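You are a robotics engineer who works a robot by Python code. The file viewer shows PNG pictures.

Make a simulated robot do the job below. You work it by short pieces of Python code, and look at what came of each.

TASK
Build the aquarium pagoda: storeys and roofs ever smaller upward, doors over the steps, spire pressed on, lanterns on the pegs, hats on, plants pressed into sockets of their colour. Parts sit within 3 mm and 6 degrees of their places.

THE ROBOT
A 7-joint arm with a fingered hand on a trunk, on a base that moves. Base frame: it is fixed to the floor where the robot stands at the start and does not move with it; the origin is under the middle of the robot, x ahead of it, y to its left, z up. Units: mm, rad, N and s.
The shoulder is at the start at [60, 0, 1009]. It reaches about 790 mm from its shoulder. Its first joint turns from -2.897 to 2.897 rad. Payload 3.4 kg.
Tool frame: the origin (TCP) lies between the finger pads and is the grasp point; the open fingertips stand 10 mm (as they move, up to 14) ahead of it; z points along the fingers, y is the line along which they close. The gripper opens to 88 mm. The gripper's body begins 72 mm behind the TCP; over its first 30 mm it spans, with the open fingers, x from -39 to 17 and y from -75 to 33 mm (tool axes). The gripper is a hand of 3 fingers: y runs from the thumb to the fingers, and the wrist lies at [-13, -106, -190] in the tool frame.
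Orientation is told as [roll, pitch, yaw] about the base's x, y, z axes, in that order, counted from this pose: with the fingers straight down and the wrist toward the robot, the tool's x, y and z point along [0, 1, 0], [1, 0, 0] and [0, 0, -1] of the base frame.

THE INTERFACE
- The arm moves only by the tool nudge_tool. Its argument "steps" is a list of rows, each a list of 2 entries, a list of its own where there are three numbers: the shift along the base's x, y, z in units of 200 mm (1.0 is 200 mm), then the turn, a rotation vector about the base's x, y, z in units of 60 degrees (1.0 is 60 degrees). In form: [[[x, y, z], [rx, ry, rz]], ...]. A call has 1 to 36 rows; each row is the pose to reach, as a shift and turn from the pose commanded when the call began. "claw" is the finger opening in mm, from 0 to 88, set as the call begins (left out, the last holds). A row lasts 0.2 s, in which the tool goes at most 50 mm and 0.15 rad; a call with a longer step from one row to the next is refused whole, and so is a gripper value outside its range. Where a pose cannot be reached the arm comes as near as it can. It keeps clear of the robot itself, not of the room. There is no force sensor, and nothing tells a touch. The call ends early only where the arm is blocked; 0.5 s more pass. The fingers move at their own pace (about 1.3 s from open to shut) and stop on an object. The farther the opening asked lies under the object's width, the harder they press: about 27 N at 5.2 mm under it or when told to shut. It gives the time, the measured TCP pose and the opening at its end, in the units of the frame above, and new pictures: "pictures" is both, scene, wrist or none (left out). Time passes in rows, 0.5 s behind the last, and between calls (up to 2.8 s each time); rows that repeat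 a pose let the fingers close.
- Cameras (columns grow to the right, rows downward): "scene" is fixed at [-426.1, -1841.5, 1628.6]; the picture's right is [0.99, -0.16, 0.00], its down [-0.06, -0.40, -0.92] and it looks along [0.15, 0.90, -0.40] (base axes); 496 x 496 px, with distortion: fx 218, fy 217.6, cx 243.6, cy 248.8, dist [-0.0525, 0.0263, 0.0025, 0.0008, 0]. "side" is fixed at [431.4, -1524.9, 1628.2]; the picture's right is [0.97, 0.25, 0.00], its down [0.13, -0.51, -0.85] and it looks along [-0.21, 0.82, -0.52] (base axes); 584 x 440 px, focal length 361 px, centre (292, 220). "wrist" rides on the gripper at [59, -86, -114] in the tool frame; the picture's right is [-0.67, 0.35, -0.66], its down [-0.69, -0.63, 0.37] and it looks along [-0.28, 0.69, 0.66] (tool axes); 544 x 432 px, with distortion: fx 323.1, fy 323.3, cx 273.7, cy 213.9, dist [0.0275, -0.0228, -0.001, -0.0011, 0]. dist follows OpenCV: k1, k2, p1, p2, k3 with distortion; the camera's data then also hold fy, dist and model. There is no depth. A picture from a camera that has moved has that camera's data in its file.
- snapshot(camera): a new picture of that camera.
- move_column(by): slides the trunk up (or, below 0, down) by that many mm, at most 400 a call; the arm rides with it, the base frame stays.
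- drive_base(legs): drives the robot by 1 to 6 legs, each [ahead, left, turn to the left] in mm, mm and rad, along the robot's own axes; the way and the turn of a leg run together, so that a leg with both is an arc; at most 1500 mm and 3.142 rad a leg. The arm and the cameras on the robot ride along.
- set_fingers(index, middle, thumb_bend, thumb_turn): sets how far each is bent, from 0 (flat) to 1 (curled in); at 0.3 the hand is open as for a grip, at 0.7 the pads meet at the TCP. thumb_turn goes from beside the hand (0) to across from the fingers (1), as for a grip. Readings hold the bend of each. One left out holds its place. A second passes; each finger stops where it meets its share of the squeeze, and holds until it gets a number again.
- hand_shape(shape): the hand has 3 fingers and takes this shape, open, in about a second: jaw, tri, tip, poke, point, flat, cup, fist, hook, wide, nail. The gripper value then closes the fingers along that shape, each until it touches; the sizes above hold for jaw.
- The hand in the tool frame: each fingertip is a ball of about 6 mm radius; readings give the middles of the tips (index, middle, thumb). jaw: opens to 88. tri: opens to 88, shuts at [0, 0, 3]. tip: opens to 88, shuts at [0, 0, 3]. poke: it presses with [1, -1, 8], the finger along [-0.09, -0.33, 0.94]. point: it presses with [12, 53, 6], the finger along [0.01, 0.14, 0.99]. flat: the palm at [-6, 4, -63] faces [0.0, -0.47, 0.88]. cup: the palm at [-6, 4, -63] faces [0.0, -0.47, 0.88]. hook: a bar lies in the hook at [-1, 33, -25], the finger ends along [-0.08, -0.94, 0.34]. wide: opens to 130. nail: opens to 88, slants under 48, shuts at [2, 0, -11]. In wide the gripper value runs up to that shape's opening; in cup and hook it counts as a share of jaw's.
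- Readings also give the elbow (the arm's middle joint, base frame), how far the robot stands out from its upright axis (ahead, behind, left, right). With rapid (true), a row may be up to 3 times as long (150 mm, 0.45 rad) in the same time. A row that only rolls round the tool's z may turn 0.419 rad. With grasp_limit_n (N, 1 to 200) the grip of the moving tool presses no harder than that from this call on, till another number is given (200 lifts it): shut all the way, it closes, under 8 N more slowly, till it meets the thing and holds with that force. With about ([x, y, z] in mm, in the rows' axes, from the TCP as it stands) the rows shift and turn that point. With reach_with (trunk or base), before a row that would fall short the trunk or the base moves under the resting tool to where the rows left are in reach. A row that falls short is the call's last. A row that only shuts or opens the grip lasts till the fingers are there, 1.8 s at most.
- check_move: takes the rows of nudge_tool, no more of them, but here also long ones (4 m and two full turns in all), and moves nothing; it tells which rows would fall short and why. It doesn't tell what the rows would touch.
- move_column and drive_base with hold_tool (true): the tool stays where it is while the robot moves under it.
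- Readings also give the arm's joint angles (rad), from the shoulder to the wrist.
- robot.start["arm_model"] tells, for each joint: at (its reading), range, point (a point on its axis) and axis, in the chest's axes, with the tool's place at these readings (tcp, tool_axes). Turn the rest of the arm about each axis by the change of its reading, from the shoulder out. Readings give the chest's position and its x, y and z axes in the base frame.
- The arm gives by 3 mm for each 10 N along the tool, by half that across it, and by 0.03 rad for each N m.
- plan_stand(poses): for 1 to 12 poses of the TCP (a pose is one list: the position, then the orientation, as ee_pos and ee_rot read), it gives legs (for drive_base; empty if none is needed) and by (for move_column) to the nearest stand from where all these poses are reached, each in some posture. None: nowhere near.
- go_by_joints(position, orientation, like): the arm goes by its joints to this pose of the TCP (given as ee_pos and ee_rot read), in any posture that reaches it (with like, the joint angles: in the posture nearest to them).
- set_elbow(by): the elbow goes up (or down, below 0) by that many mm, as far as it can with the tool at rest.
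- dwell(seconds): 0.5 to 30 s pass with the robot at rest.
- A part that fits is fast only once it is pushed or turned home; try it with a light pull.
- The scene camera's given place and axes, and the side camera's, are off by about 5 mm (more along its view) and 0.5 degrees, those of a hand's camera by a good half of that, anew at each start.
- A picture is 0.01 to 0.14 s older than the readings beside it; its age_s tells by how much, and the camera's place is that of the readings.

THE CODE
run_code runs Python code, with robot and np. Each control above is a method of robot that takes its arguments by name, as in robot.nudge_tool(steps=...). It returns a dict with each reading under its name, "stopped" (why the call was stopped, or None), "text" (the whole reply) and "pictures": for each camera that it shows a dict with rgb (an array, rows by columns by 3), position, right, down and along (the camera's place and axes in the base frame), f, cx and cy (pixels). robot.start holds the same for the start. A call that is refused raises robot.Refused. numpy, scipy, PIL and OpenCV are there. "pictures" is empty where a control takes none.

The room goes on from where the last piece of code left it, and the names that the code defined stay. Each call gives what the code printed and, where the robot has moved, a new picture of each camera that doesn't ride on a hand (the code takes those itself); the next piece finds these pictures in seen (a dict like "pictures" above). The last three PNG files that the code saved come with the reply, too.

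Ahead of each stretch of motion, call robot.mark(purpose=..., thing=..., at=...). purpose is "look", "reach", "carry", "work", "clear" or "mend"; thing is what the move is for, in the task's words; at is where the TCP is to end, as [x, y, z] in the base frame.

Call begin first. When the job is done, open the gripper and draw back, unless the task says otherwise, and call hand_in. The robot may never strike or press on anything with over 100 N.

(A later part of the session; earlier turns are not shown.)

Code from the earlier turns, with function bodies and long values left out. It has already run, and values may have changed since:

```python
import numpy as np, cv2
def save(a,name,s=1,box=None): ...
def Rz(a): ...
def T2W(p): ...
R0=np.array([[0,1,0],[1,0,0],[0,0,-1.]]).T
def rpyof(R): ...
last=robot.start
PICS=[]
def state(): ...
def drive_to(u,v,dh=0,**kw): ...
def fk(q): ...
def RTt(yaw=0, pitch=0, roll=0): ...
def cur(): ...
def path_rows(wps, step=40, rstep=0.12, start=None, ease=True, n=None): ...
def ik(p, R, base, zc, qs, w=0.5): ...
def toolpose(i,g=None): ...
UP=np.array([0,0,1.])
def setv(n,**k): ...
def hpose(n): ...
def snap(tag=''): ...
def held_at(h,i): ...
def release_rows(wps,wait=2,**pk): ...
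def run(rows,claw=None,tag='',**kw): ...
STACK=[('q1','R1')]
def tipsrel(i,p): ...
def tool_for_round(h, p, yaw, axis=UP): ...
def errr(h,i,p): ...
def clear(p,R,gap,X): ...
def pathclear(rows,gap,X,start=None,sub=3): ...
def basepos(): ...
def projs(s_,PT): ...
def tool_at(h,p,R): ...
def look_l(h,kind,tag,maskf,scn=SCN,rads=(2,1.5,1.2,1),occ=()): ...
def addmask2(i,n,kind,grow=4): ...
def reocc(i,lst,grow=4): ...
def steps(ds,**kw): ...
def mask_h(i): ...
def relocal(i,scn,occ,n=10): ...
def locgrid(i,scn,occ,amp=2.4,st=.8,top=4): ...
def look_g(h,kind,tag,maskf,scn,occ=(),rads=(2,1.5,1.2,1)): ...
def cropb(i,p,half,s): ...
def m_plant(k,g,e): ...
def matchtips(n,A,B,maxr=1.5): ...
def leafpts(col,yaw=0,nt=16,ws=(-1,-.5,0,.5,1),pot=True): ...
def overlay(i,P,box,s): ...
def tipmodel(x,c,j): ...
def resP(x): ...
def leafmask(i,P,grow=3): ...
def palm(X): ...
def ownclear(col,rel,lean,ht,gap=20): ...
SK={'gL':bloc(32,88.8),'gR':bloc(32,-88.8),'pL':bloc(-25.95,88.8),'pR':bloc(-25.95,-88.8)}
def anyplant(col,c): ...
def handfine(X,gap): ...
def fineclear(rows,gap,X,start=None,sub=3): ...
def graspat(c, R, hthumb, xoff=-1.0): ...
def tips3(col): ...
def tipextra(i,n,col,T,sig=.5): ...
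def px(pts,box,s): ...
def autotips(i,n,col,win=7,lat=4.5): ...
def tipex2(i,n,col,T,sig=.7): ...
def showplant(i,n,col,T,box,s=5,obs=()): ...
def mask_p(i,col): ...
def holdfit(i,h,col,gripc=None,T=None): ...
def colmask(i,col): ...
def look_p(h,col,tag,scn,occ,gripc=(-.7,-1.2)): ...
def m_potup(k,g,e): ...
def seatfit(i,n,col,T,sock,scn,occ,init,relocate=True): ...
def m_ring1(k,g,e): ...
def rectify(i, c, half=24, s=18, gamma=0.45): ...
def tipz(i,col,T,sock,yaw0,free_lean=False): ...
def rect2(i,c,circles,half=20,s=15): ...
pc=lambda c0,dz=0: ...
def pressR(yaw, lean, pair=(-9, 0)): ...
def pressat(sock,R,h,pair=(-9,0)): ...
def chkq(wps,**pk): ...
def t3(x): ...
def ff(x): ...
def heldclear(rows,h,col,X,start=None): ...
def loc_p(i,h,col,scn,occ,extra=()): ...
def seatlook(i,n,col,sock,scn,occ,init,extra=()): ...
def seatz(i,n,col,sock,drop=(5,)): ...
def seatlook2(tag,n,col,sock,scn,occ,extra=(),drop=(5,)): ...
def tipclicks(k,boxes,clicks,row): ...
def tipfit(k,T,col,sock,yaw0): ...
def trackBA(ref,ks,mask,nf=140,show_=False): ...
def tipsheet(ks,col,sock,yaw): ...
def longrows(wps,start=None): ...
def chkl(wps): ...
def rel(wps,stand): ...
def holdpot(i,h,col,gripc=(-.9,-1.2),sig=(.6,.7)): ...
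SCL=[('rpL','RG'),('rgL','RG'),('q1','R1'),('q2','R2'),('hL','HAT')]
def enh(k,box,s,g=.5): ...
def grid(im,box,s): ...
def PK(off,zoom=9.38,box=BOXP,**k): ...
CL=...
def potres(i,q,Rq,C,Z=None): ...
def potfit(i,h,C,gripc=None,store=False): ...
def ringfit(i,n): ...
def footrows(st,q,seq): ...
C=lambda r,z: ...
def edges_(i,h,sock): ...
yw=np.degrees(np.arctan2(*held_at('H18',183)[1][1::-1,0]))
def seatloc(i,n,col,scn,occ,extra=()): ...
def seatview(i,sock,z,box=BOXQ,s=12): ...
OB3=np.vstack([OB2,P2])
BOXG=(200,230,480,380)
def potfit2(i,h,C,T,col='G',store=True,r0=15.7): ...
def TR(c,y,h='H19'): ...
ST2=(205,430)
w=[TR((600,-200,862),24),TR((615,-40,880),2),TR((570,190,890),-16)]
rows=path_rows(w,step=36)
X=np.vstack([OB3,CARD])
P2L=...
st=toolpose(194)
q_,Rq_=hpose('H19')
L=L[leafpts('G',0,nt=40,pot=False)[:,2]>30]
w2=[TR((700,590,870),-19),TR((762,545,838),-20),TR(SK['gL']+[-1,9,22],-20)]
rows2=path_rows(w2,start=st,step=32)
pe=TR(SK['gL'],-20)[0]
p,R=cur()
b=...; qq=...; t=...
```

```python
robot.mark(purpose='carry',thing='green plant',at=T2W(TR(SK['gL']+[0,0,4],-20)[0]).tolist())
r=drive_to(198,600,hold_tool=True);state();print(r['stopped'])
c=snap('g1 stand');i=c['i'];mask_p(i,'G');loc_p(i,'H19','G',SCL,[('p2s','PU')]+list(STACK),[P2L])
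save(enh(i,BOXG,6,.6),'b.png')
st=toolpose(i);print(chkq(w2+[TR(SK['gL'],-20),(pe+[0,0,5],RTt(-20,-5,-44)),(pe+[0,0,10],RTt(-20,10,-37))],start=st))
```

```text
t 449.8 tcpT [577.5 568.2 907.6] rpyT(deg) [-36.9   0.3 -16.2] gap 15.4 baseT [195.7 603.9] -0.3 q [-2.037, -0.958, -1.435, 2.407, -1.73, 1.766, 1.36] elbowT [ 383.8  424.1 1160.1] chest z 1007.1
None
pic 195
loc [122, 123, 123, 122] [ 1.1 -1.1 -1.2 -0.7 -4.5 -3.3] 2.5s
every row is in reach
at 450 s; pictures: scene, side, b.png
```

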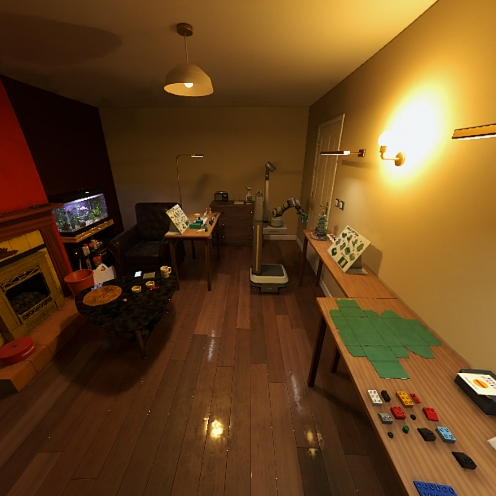

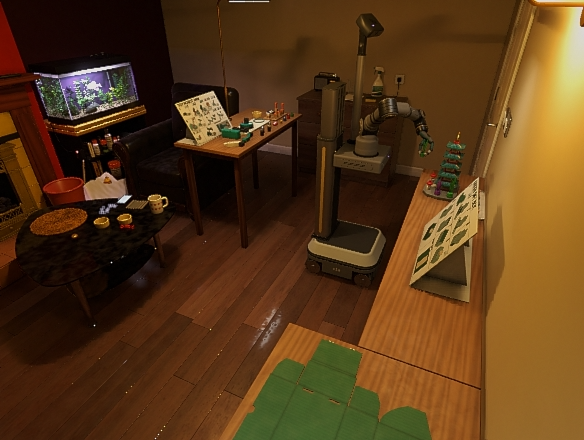

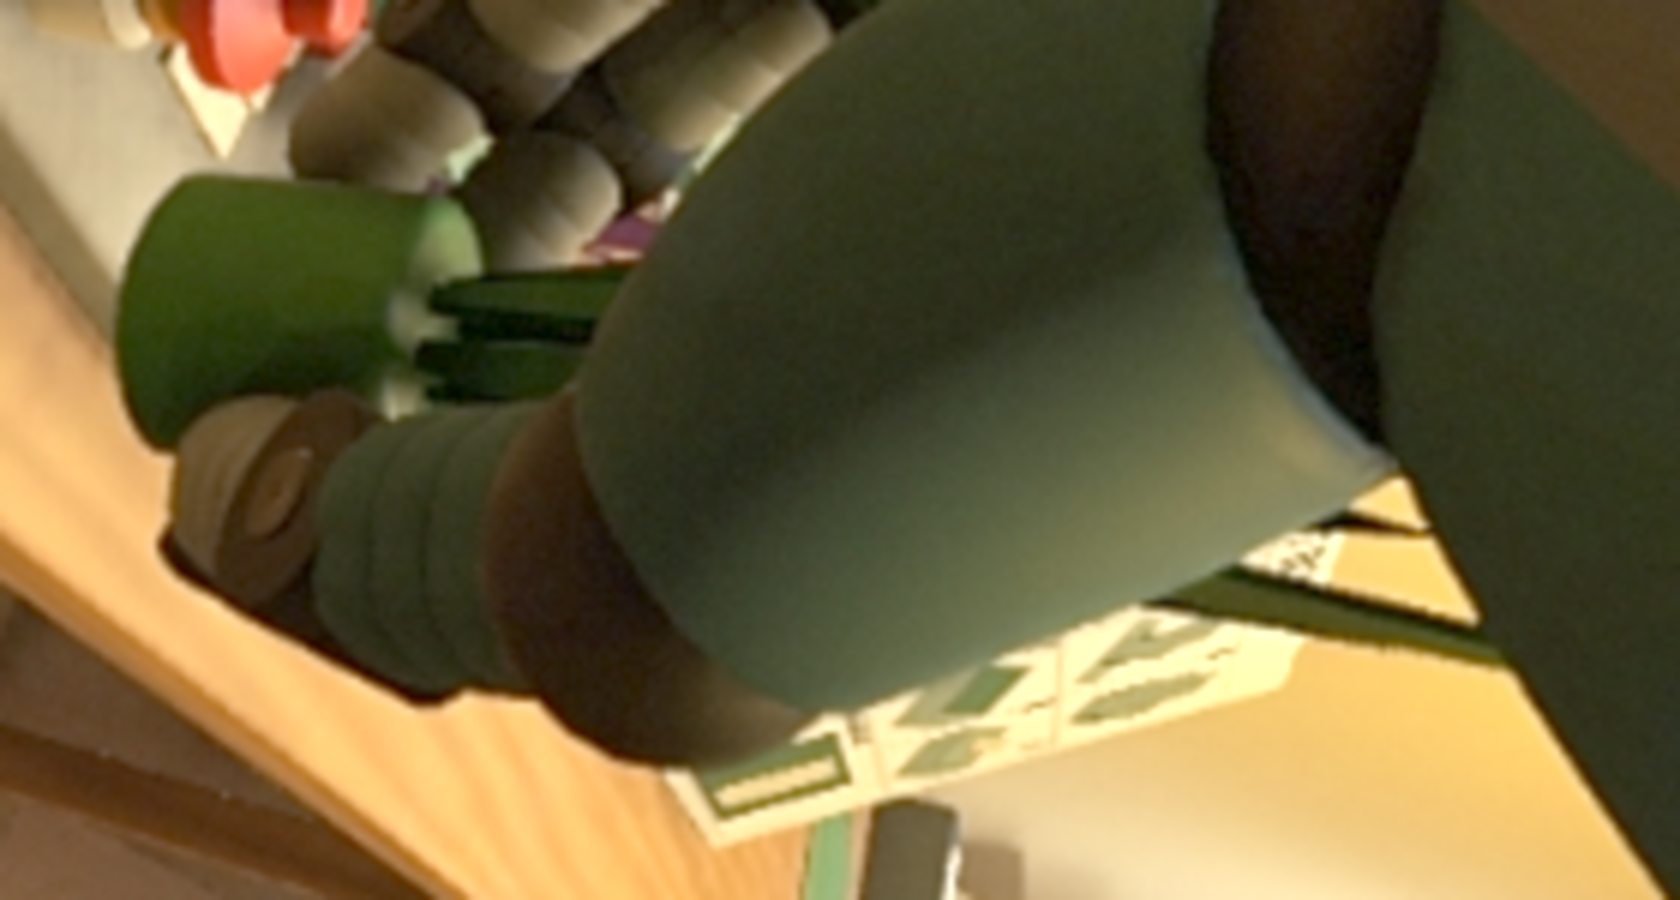

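```python
w2=[TR((700,585,868),-19),TR((760,545,836),-20),TR(SK['gL']+[0,7,20],-20)]
rows2=path_rows(w2,start=st,step=30);pathclear(rows2,18,X,start=st);heldclear(rows2,'H19','G',X,start=st)
run(rows2)
c=snap('g1 hover');i=c['i'];mask_p(i,'G');loc_p(i,'H19','G',SCL,[('p2s','PU')]+list(STACK),[P2L]);errr('H19',i,SK['gL'])
save(showplant(i,'H19','G',{},(60,100,544,432),s=3,obs=SCL),'a.png');BOXH=(170,230,470,380);save(enh(i,BOXH,6,.6),'b.png')
```

```text
clearance 104m 89m 75m 62m 58m 56m 54m 44t 29t 23t
held clearance 112 101 85 72 64 59 52 45 37 34
t 452.3 tcpT [766.9 507.3 835.1] rpyT(deg) [-32.9  -2.3 -19.1] gap 15.4 baseT [195.7 603.7] -0.3 q [-2.396, -1.129, -1.969, 1.674, -2.012, 1.393, 1.159] elbowT [ 457.6  456.8 1105.2] chest z 1006.8
pic 196
loc [41, 40, 41, 36] [ 0.6 -1.1  1.4 -1.3  0.1  0.7] 2.2s
held - target [-0.6  7.6 20.9] lean [0.3 0.2] cam corr [ 0.6 -1.1  1.4 -1.3  0.1  0.7]
box (60, 100, 544, 432) s 3
at 452 s; pictures: scene, side, a.png, b.png
```

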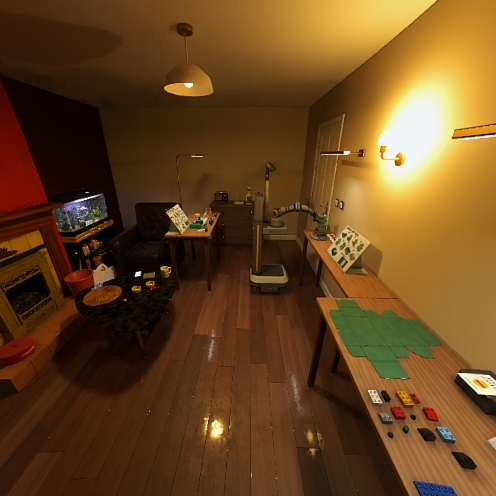

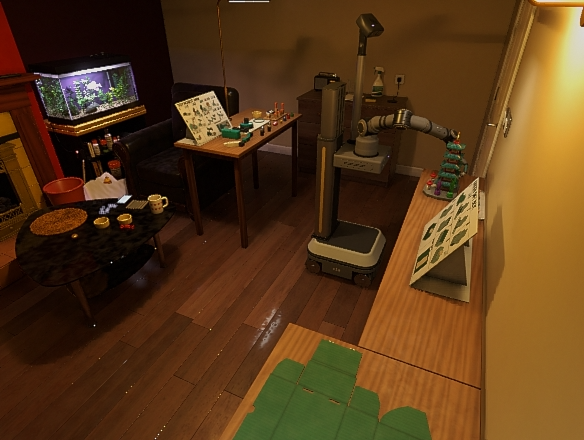

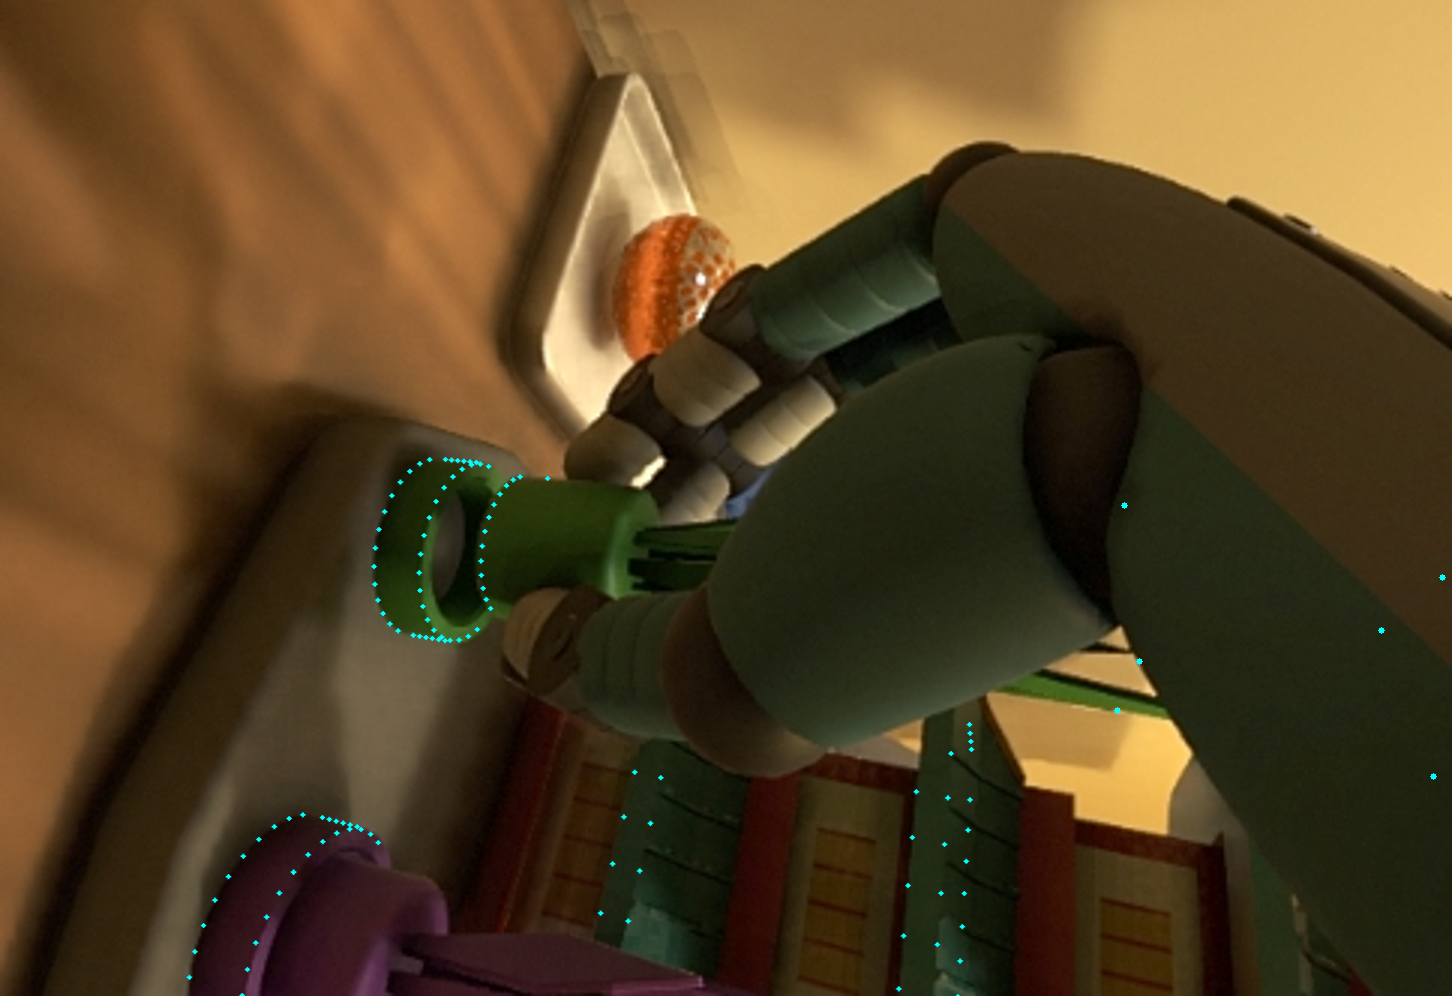

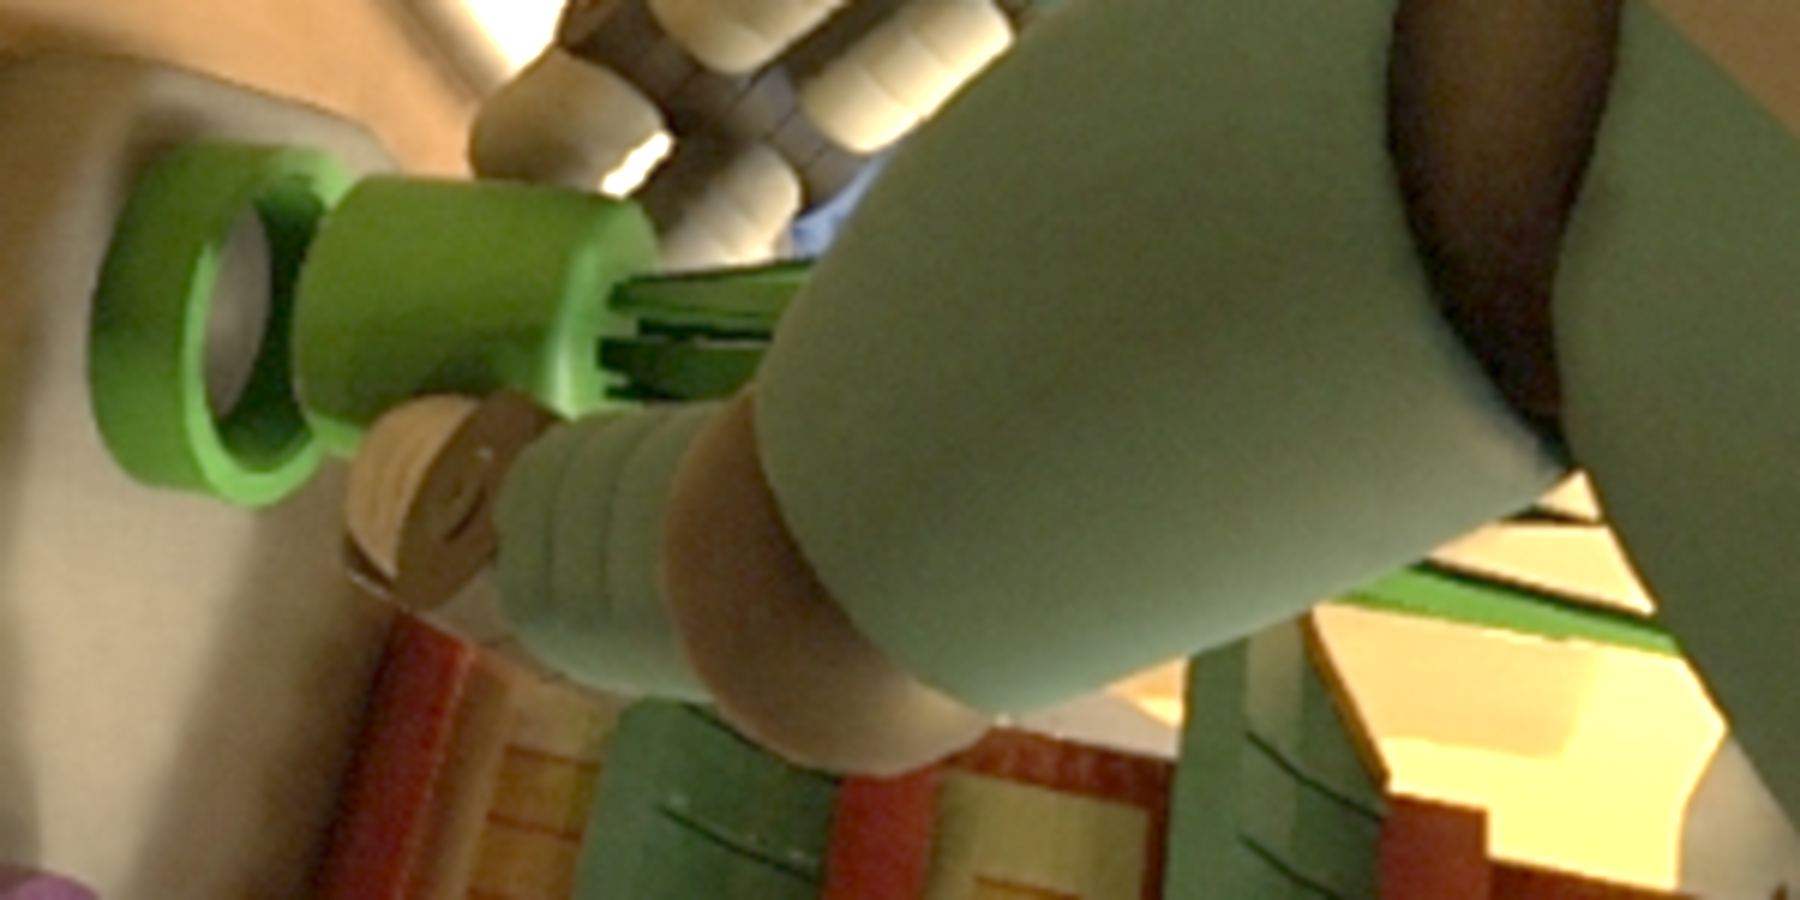

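```python
CL[196]=PK((0,0),6,BOXH,b=[(294,335),(303,265),(335,203),(308,415)],n=[(548,350),(565,270),(590,215)],f=[(661,260),(650,215)],s=[(410,177),(590,193)])
potfit2(196,'H19',CL[196],{3:px([(1614,524)],BOXH,6)[0]});errr('H19',196,SK['gL'])
rp=ringfit(196,'rgL');print('ring-only fit',rp-SK['gL'])
BOXQ=(175,240,305,335);aw,lat=edges_(196,'H19',SK['gL']);print(aw,lat,'ring-only away',(rp-SK['gL'])@aw)
rp=ringfit(176,'rpL');print('purple, ring-only',rp-SK['pL'],(rp-SK['pL'])@[.6,-.8,0])
```

```text
196 [ -1.6   5.8 -15.1  31.3   2.1 -39.4] [0.2 0.2 0.2 0.5 0.5 1.7] rms 0.32 pos [765.8 503.5 820.4] lean [0.4 1.6] ball r [14.9 16.4 15.8] h [ 9.7 18.6 13.2]
held - target [-0.6  7.2 20.8] lean [0.4 1.6] cam corr [ 0.6 -1.1  1.4 -1.3  0.1  0.7]
<class 'dict'> ['H19', 'p2s', 'q5', 'p5', 'q4', 'p4', 'q3', 'p3']
rgL.x=766.13(0.2) rgL.y=496.79(0.5) rgL.z=800.28(0.4)
196:rgL:37/0.36
ring-only fit [-0.2  0.5  0.7]
near edge: away -17.97 lateral 1.68 z 20.54
far edge: away 3.91 lateral 1.69 z 21.08
[ 0.3 -1.  -0. ] [ 1.   0.3 -0. ] ring-only away -0.5314808465623178
<class 'dict'> ['H18', 'q5', 'p5', 'q4', 'p4', 'q3', 'p3', 'q2']
rpL.x=708.19(0.2) rpL.y=501.35(0.4) rpL.z=800.43(0.5)
176:rpL:39/0.24
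purple, ring-only [-0.4  0.7  0.8] -0.7595498114212206
at 452 s; pictures: a.png
```

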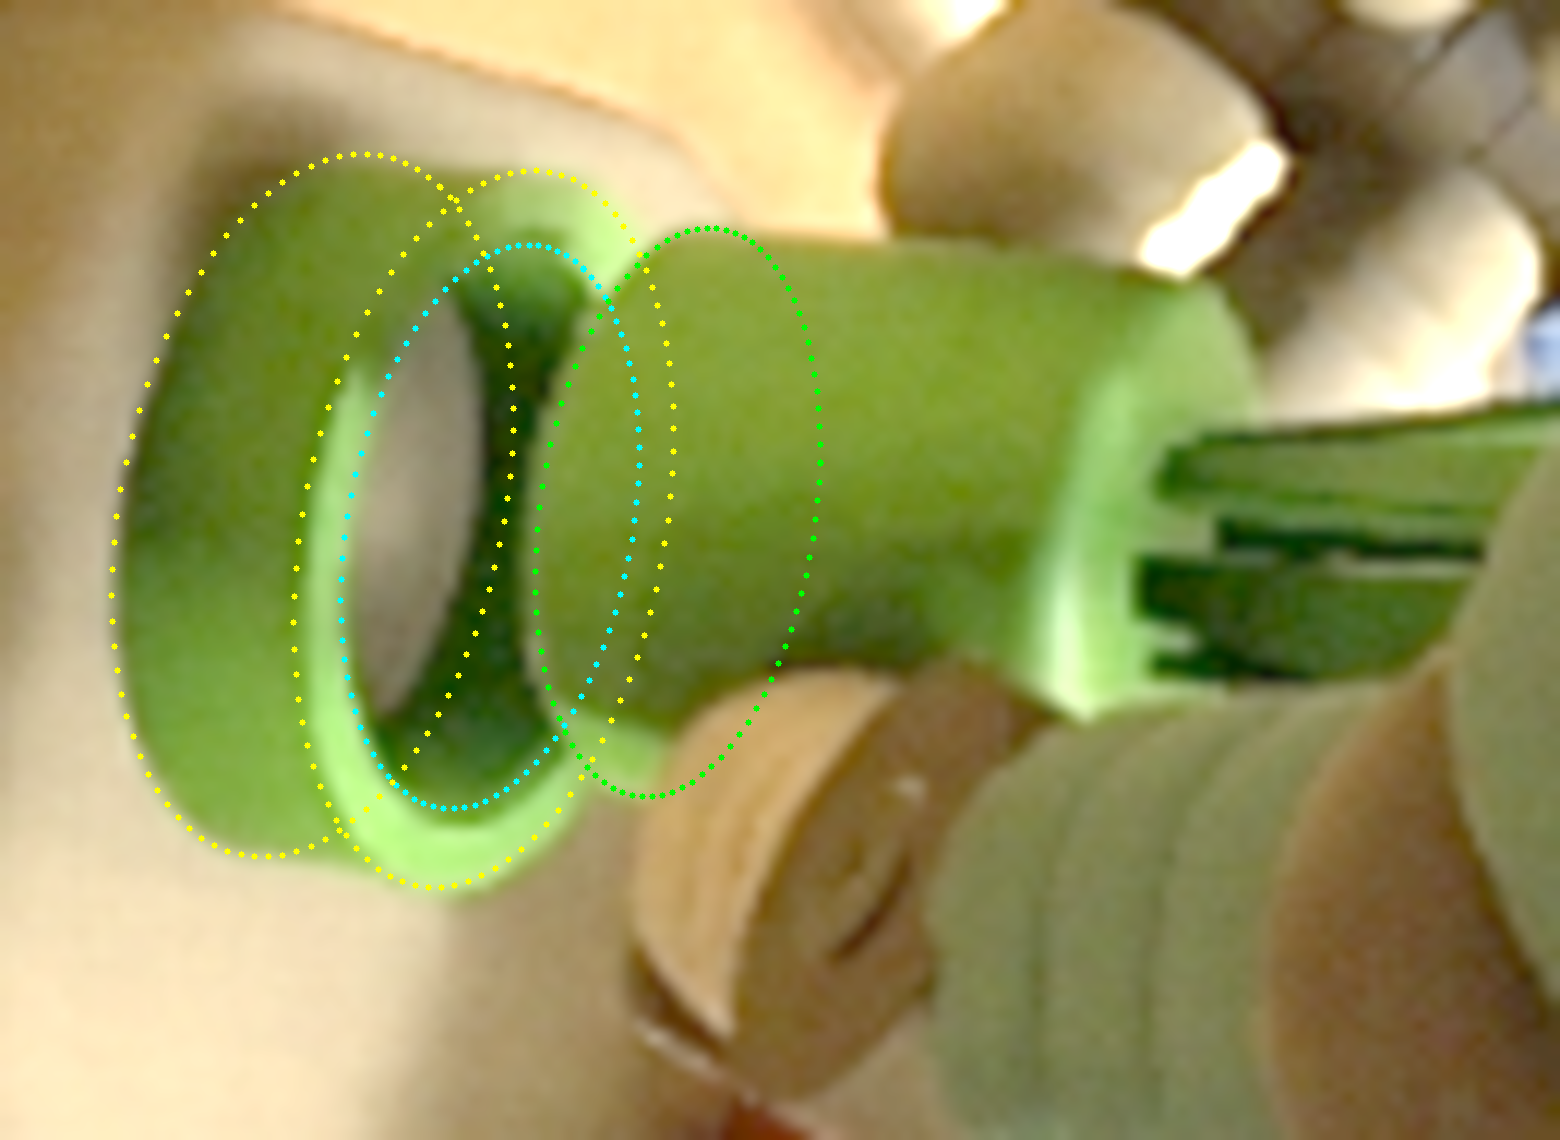

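```python
st=toolpose(196);axs=UP+aw*np.tan(np.radians(4));axs/=np.linalg.norm(axs)
w=[tool_for_round('H19',SK['gL']-aw*1.5+[0,0,14.5],-20,axis=axs),tool_for_round('H19',SK['gL']+aw*.3-lat*.2+[0,0,9.8],-20,axis=axs)]
rows=path_rows(w,start=st,step=6);pathclear(rows,18,X,start=st);heldclear(rows,'H19','G',X,start=st)
run(rows)
c=snap('g1 above');i=c['i'];mask_p(i,'G');loc_p(i,'H19','G',SCL,[('p2s','PU')]+list(STACK),[P2L]);errr('H19',i,SK['gL'])
aw,lat=edges_(i,'H19',SK['gL']);save(enh(i,BOXH,6,.6),'b.png')
```

```text
clearance 22t 20m 16m 16m
held clearance 32 27 24 23
t 453.5 tcpT [768.4 498.5 823.9] rpyT(deg) [-28.    0.4 -19.3] gap 15.4 baseT [195.7 603.7] -0.3 q [-2.332, -1.157, -1.944, 1.66, -1.977, 1.316, 1.126] elbowT [ 448.3  442.5 1099.8] chest z 1006.8
pic 197
loc [45, 45, 45, 45] [ 0.4 -1.5 -0.3 -0.3  1.   0.6] 2.6s
held - target [ 0.8 -1.   9.7] lean [ 1.1 -3.8] cam corr [ 0.4 -1.5 -0.3 -0.3  1.   0.6]
near edge: away -9.69 lateral 0.39 z 10.49
far edge: away 12.14 lateral 0.39 z 8.97
at 453 s; pictures: scene, side, a.png, b.png
```

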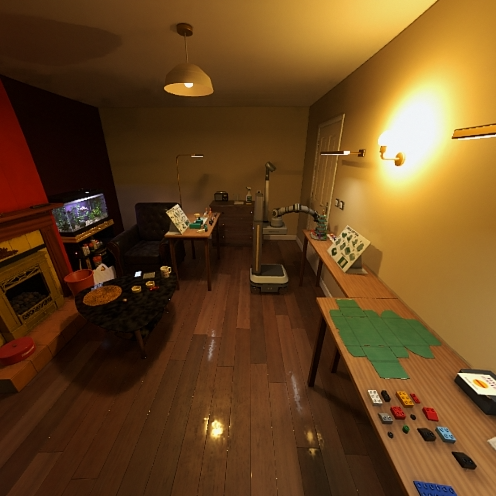

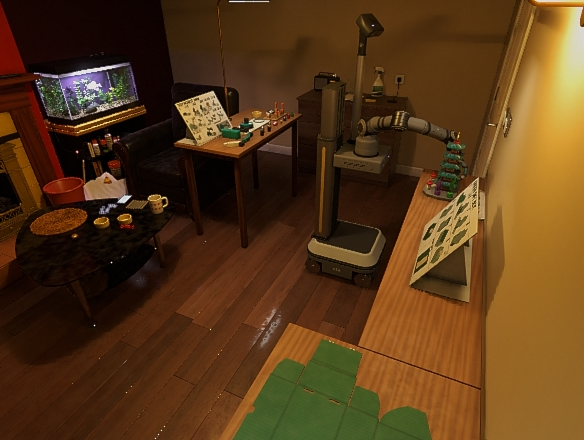

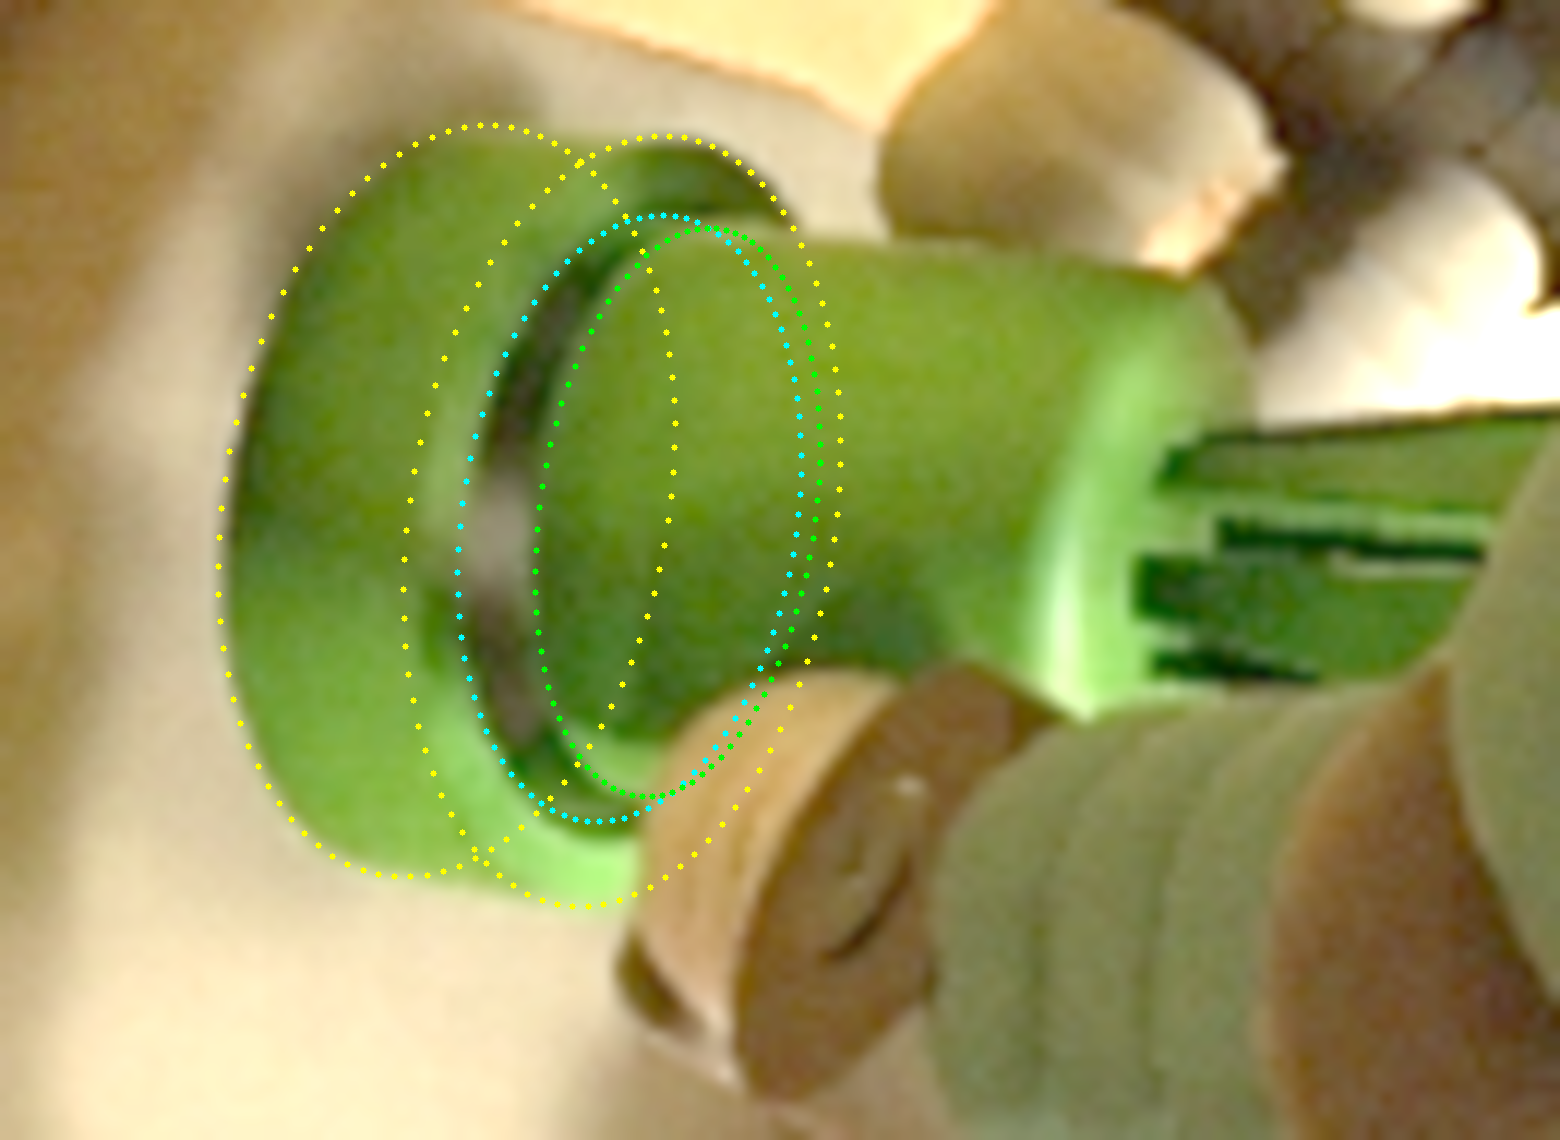

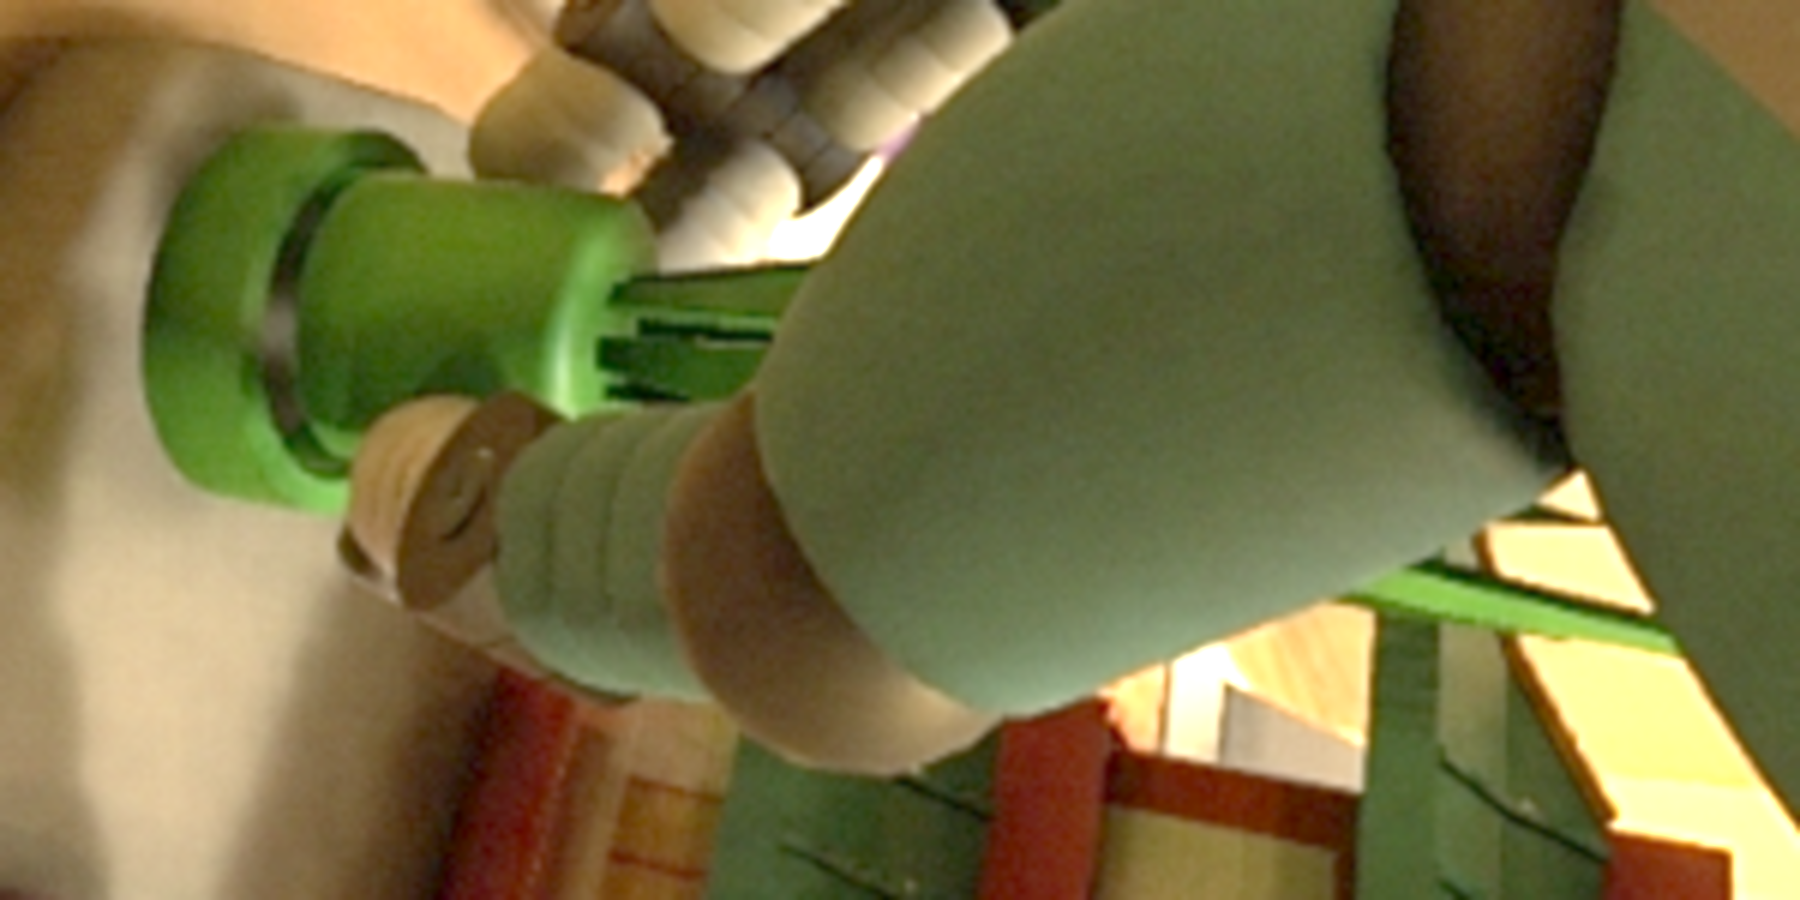

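```python
st=toolpose(197);q,Rq=held_at('H19',197);w=np.degrees(np.cross(Rq[:,2],UP));l=-lat*.55;print(w)
run(footrows(st,q,[(l-aw*.5+[0,0,-.6],w*0),(l-aw*.5+[0,0,-1.7],w*0),(l+aw*.35+[0,0,-1.8],w*.15),(l+aw*.35+[0,0,-2.8],w*.6),(l+aw*.2+[0,0,-4],w*.9),(l+aw*.1+[0,0,-5.2],w)]))
c=snap('g1 in');i=c['i'];mask_p(i,'G');loc_p(i,'H19','G',SCL,[('p2s','PU')]+list(STACK),[P2L]);errr('H19',i,SK['gL'])
edges_(i,'H19',SK['gL']);save(enh(i,BOXH,6,.6),'b.png')
```

```text
[-3.8 -1.1  0. ]
t 454.9 tcpT [767.5 498.2 819.9] rpyT(deg) [-31.2  -1.6 -19.3] gap 15.5 baseT [195.7 603.7] -0.3 q [-2.37, -1.155, -1.986, 1.67, -2.03, 1.347, 1.169] elbowT [ 453.8  450.  1097.4] chest z 1006.8
pic 198
loc [39, 32, 36, 39] [ 0.3 -3.   1.2 -0.9  0.5 -0. ] 2.6s
held - target [ 0.1 -2.1  4.6] lean [ 0.4 -0.1] cam corr [ 0.3 -3.   1.2 -0.9  0.5 -0. ]
near edge: away -8.90 lateral -0.58 z 4.69
far edge: away 12.98 lateral -0.58 z 4.60
at 455 s; pictures: scene, side, a.png, b.png
```

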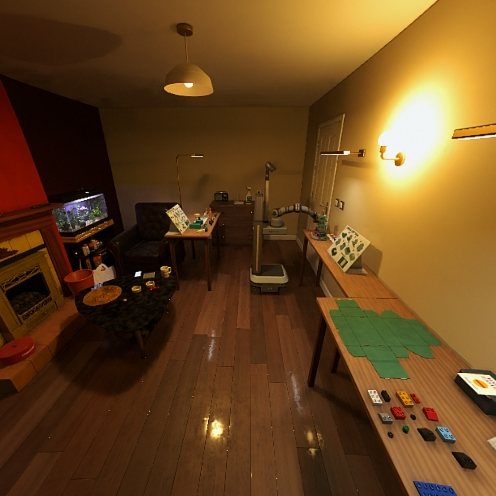

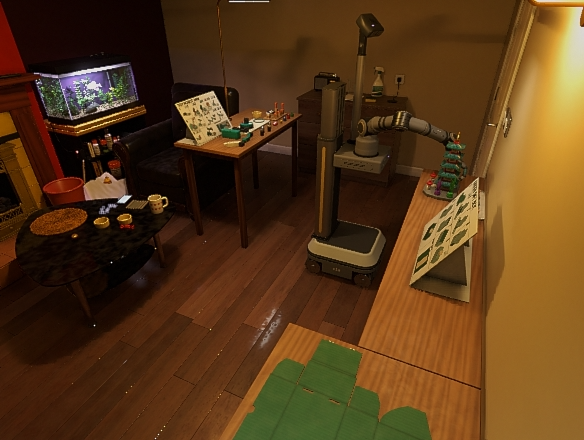

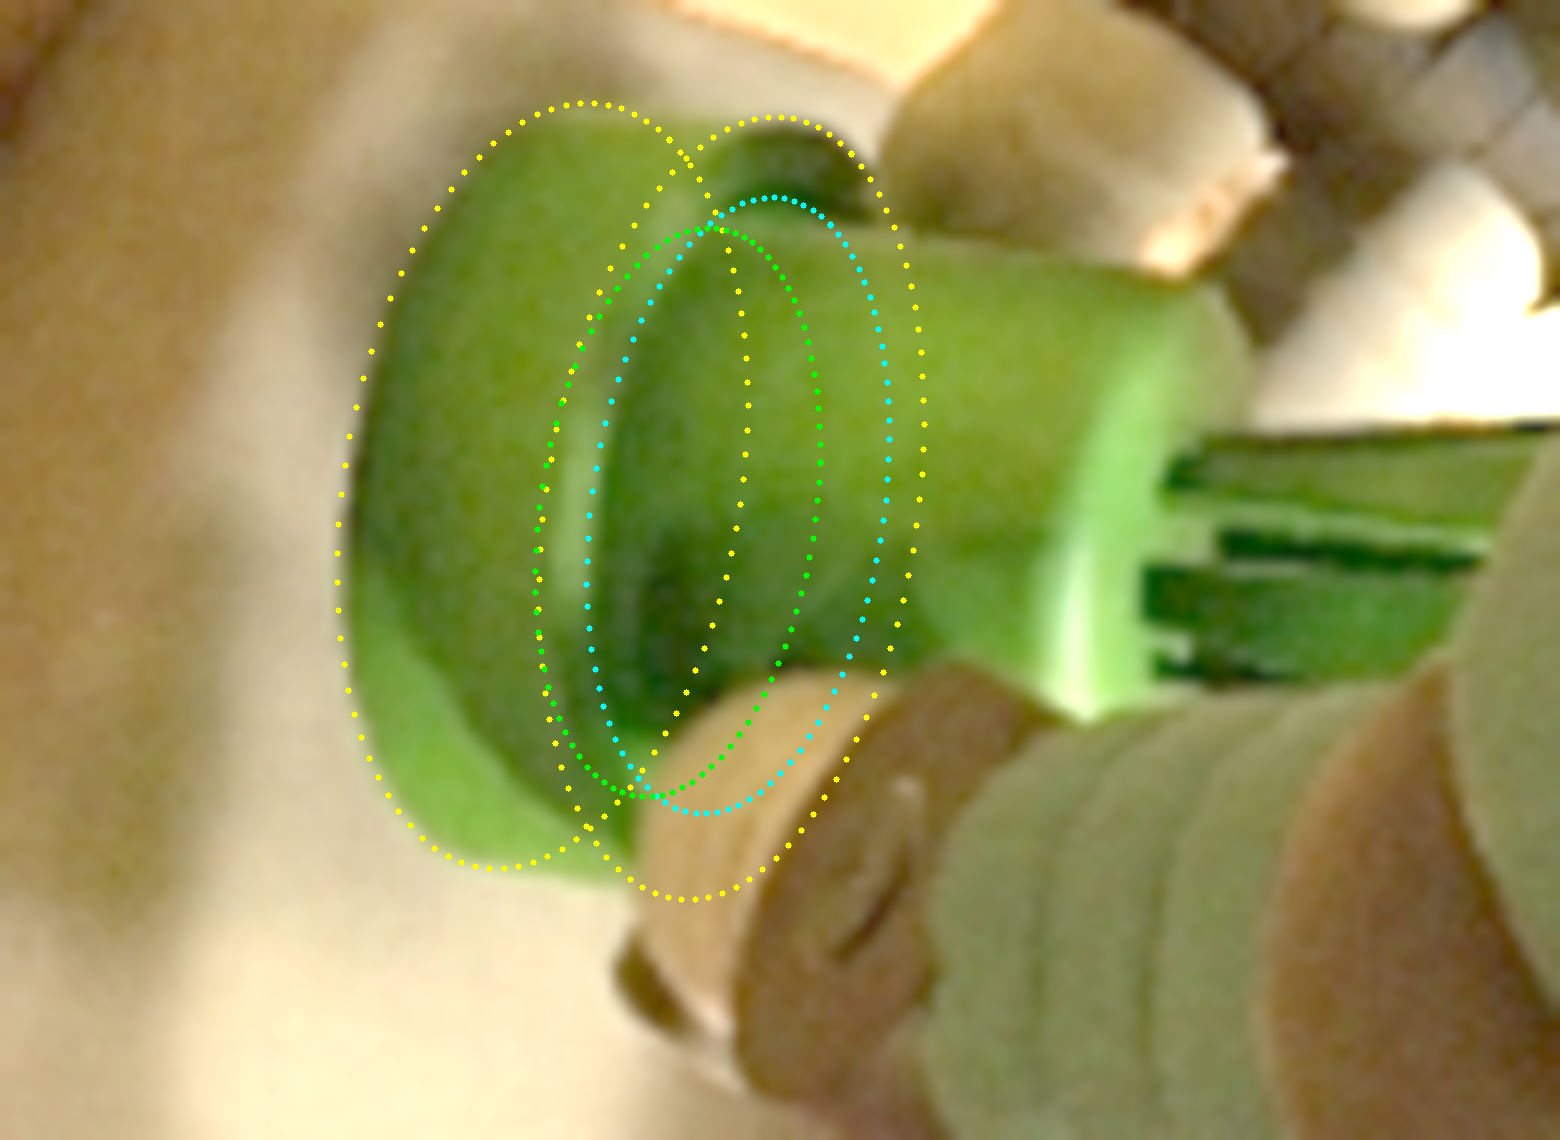

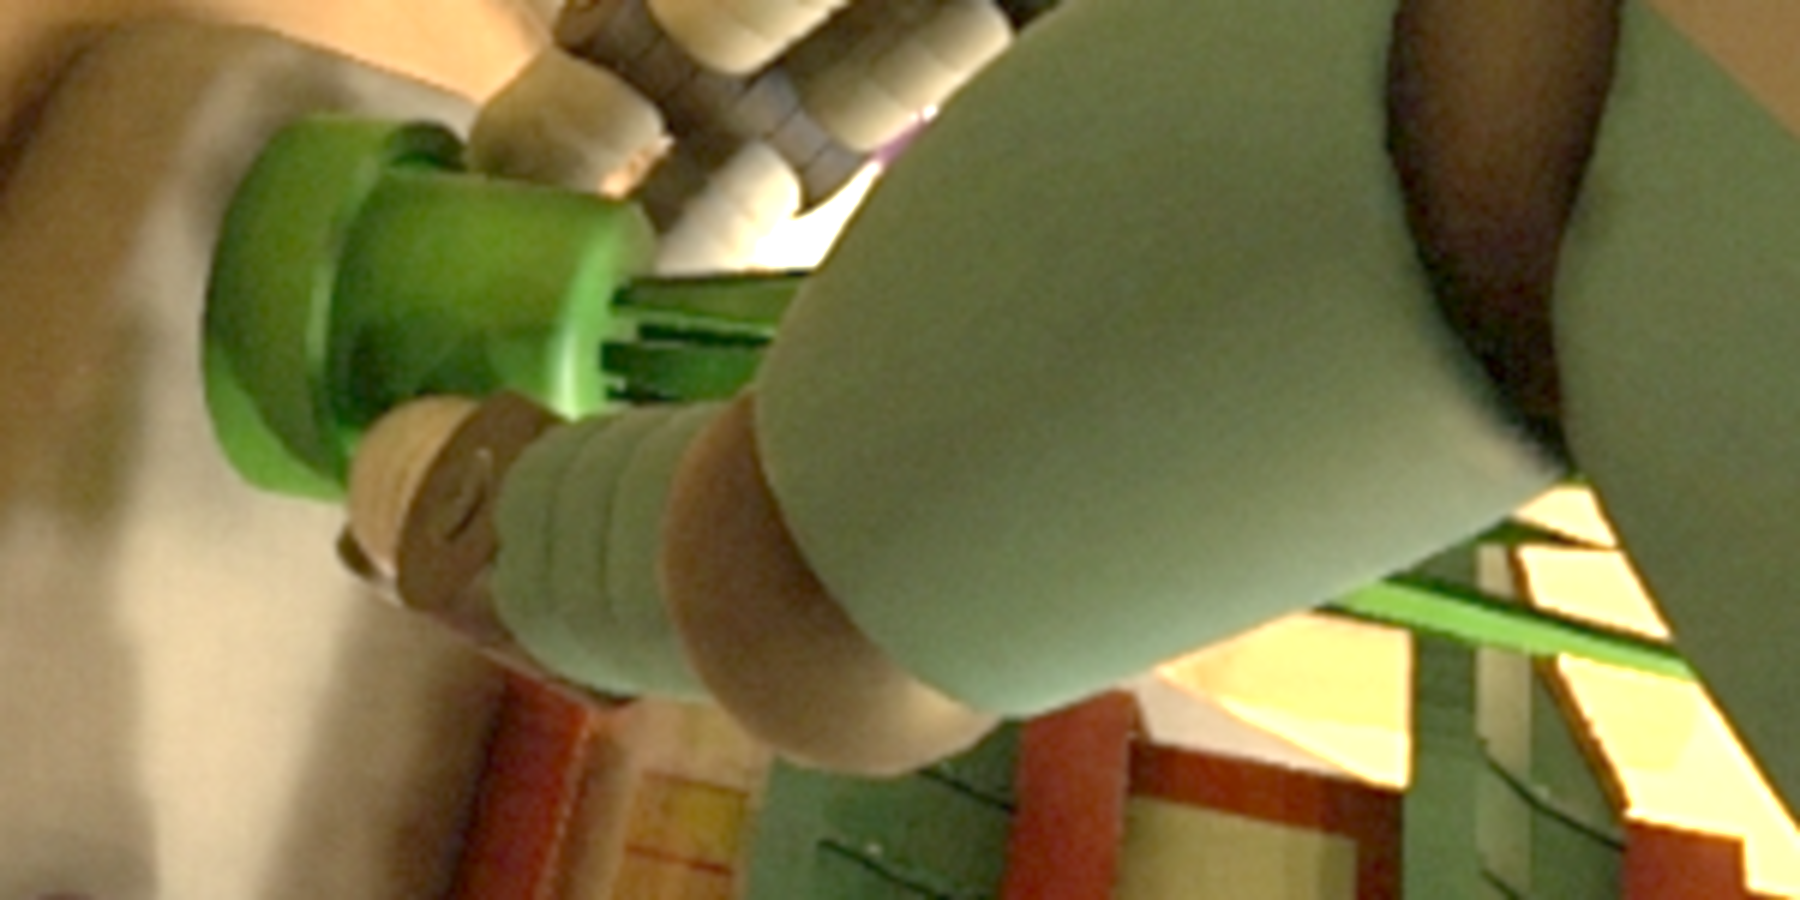

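```python
st=toolpose(198);q,Rq=held_at('H19',198);ywg=float(np.degrees(np.arctan2(Rq[1,0],Rq[0,0])));print(ywg)
SKG=q.copy();SKG[2]=799.6;SKG=SKG*.6+SK['gL']*.4;print(SKG-SK['gL'])
GS=SKG+[0,0,2]+leafpts('G',ywg,nt=50,pot=False);GS=GS[GS[:,2]>799.6+29]
BALL=np.array([[4.9,14,3.2],[-8.9,12,3.1],[0,-13,2.4]]);Y=Rz(np.radians(-20))
for ln in(-35,-38,-41):
  for pt_ in(4,8,12):
    Rr=RTt(-20,pt_,ln);pp=graspat(SKG,Rr,26.8,xoff=-1.5);D=handfine((GS-pp)@Rr,11)
    print(ln,pt_,'others %.0f%s'%clear(pp,Rr,27,OB3),{k:round(float(v.min()),1) for k,v in D.items() if v.min()<15},((pp-SKG+BALL@Rr.T)@Y).round(1).tolist())
```

```text
-59.329871428614894
[ 0.1 -1.3 -0. ]
-35 4 others 16mid {'idx': 3.5, 'mid': 1.1, 'thb': -1.1, 'palm': 5.6} [[13.7, 5.0, 22.6], [12.2, -6.3, 30.7], [-13.0, 1.4, 28.0]]
-35 8 others 16mid {'idx': 3.7, 'mid': 1.5, 'thb': -1.3, 'palm': 7.0} [[13.3, 5.0, 21.7], [12.4, -6.3, 29.9], [-13.0, 1.4, 28.9]]
-35 12 others 16mid {'idx': 4.0, 'mid': 1.7, 'thb': -1.5, 'palm': 8.4} [[12.8, 5.0, 20.7], [12.6, -6.3, 29.0], [-12.8, 1.4, 29.7]]
-38 4 others 16mid {'idx': 3.5, 'mid': 0.9, 'thb': -1.1, 'palm': 9.2} [[13.7, 4.7, 22.4], [12.3, -6.1, 31.1], [-13.0, 1.4, 27.9]]
-38 8 others 16mid {'idx': 3.8, 'mid': 1.3, 'thb': -1.3, 'palm': 10.7} [[13.3, 4.7, 21.5], [12.5, -6.1, 30.2], [-13.0, 1.4, 28.8]]
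-38 12 others 16mid {'idx': 4.1, 'mid': 1.6, 'thb': -1.5, 'palm': 12.2} [[12.8, 4.7, 20.6], [12.6, -6.1, 29.4], [-12.9, 1.4, 29.7]]
-41 4 others 16mid {'idx': 3.6, 'mid': 0.7, 'thb': -1.1, 'palm': 12.8} [[13.6, 4.5, 22.2], [12.3, -5.8, 31.5], [-13.0, 1.3, 27.9]]
-41 8 others 16mid {'idx': 3.9, 'mid': 1.1, 'thb': -1.3, 'palm': 14.3} [[13.2, 4.5, 21.3], [12.5, -5.8, 30.6], [-13.0, 1.3, 28.8]]
-41 12 others 17mid {'idx': 4.2, 'mid': 1.4, 'thb': -1.5} [[12.7, 4.5, 20.4], [12.7, -5.8, 29.7], [-12.9, 1.3, 29.7]]
at 455 s; pictures: none, as the robot has not moved
```

```python
Rr=RTt(-20,9,-37);pp=graspat(SKG,Rr,25.0,xoff=-1.5)+Y@np.array([.3,0,0]);print(((pp-SKG+BALL@Rr.T)@Y).round(1).tolist())
rows=release_rows([(st[0]*.6+pp*.4+[0,.3,.5],RTt(-19.6,2,-35.5)),(pp,Rr)],wait=2,start=st,n=4)
fineclear(rows,27,GS,start=st);pathclear(rows,27,OB3,start=st)
t=robot.check_move(steps=rows+[[(np.array(rows[-1][0])+[0,0,-10/200]).tolist(),rows[-1][1]]])['text'];print(t[:60])
if t.startswith('every'):
    robot.mark(purpose='work',thing='green plant',at=T2W(pp-[0,0,1.5]).tolist())
    run(rows,claw=27,grasp_limit_n=12)
    c=snap('g1 shoulder');i=c['i']
    setv('g1s',x=SK['gL'][0],y=SK['gL'][1],z=SK['gL'][2]+2,rx=0,ry=0,yaw=ywg)
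    seatloc(i,'g1s','G',SCL,[('p2s','PU')]+list(STACK),[P2L]);tipsrel(i,SK['gL'])
    save(seatview(i,SK['gL'],2),'a.png');save(showplant(i,'g1s','G',{},(60,100,544,432),s=3,obs=SCL),'b.png')
```

```text
[[13.5, 4.8, 19.5], [12.8, -6.2, 28.1], [-12.6, 1.4, 27.3]]
fine clearance 0p 0p 1p 4p 6t 6t
clearance 15m 15m 15m 16m 16m 16m
every row is in reach
fingertips at the last pose, as now be
t 457.4 tcpT [767.7 499.5 824.2] rpyT(deg) [-36.8   9.1 -19.8] gap 26.5 baseT [195.7 603.7] -0.3 q [-2.478, -1.19, -1.99, 1.471, -1.871, 1.445, 0.908] elbowT [ 470.   470.5 1090.7] chest z 1006.8
pic 199
loc [45, 46, 40, 45] [-0.  -0.5 -0.7 -0.8  0.2  0.4] 2.4s
tips rel. to the part (ahead,left,up) [[19.1, 4.3, 17.9], [19.4, -7.2, 26.1], [-20.7, -0.0, 27.3]] tcp [ 0.7  2.3 26.4]
box (60, 100, 544, 432) s 3
at 457 s; pictures: scene, side, a.png, b.png
```

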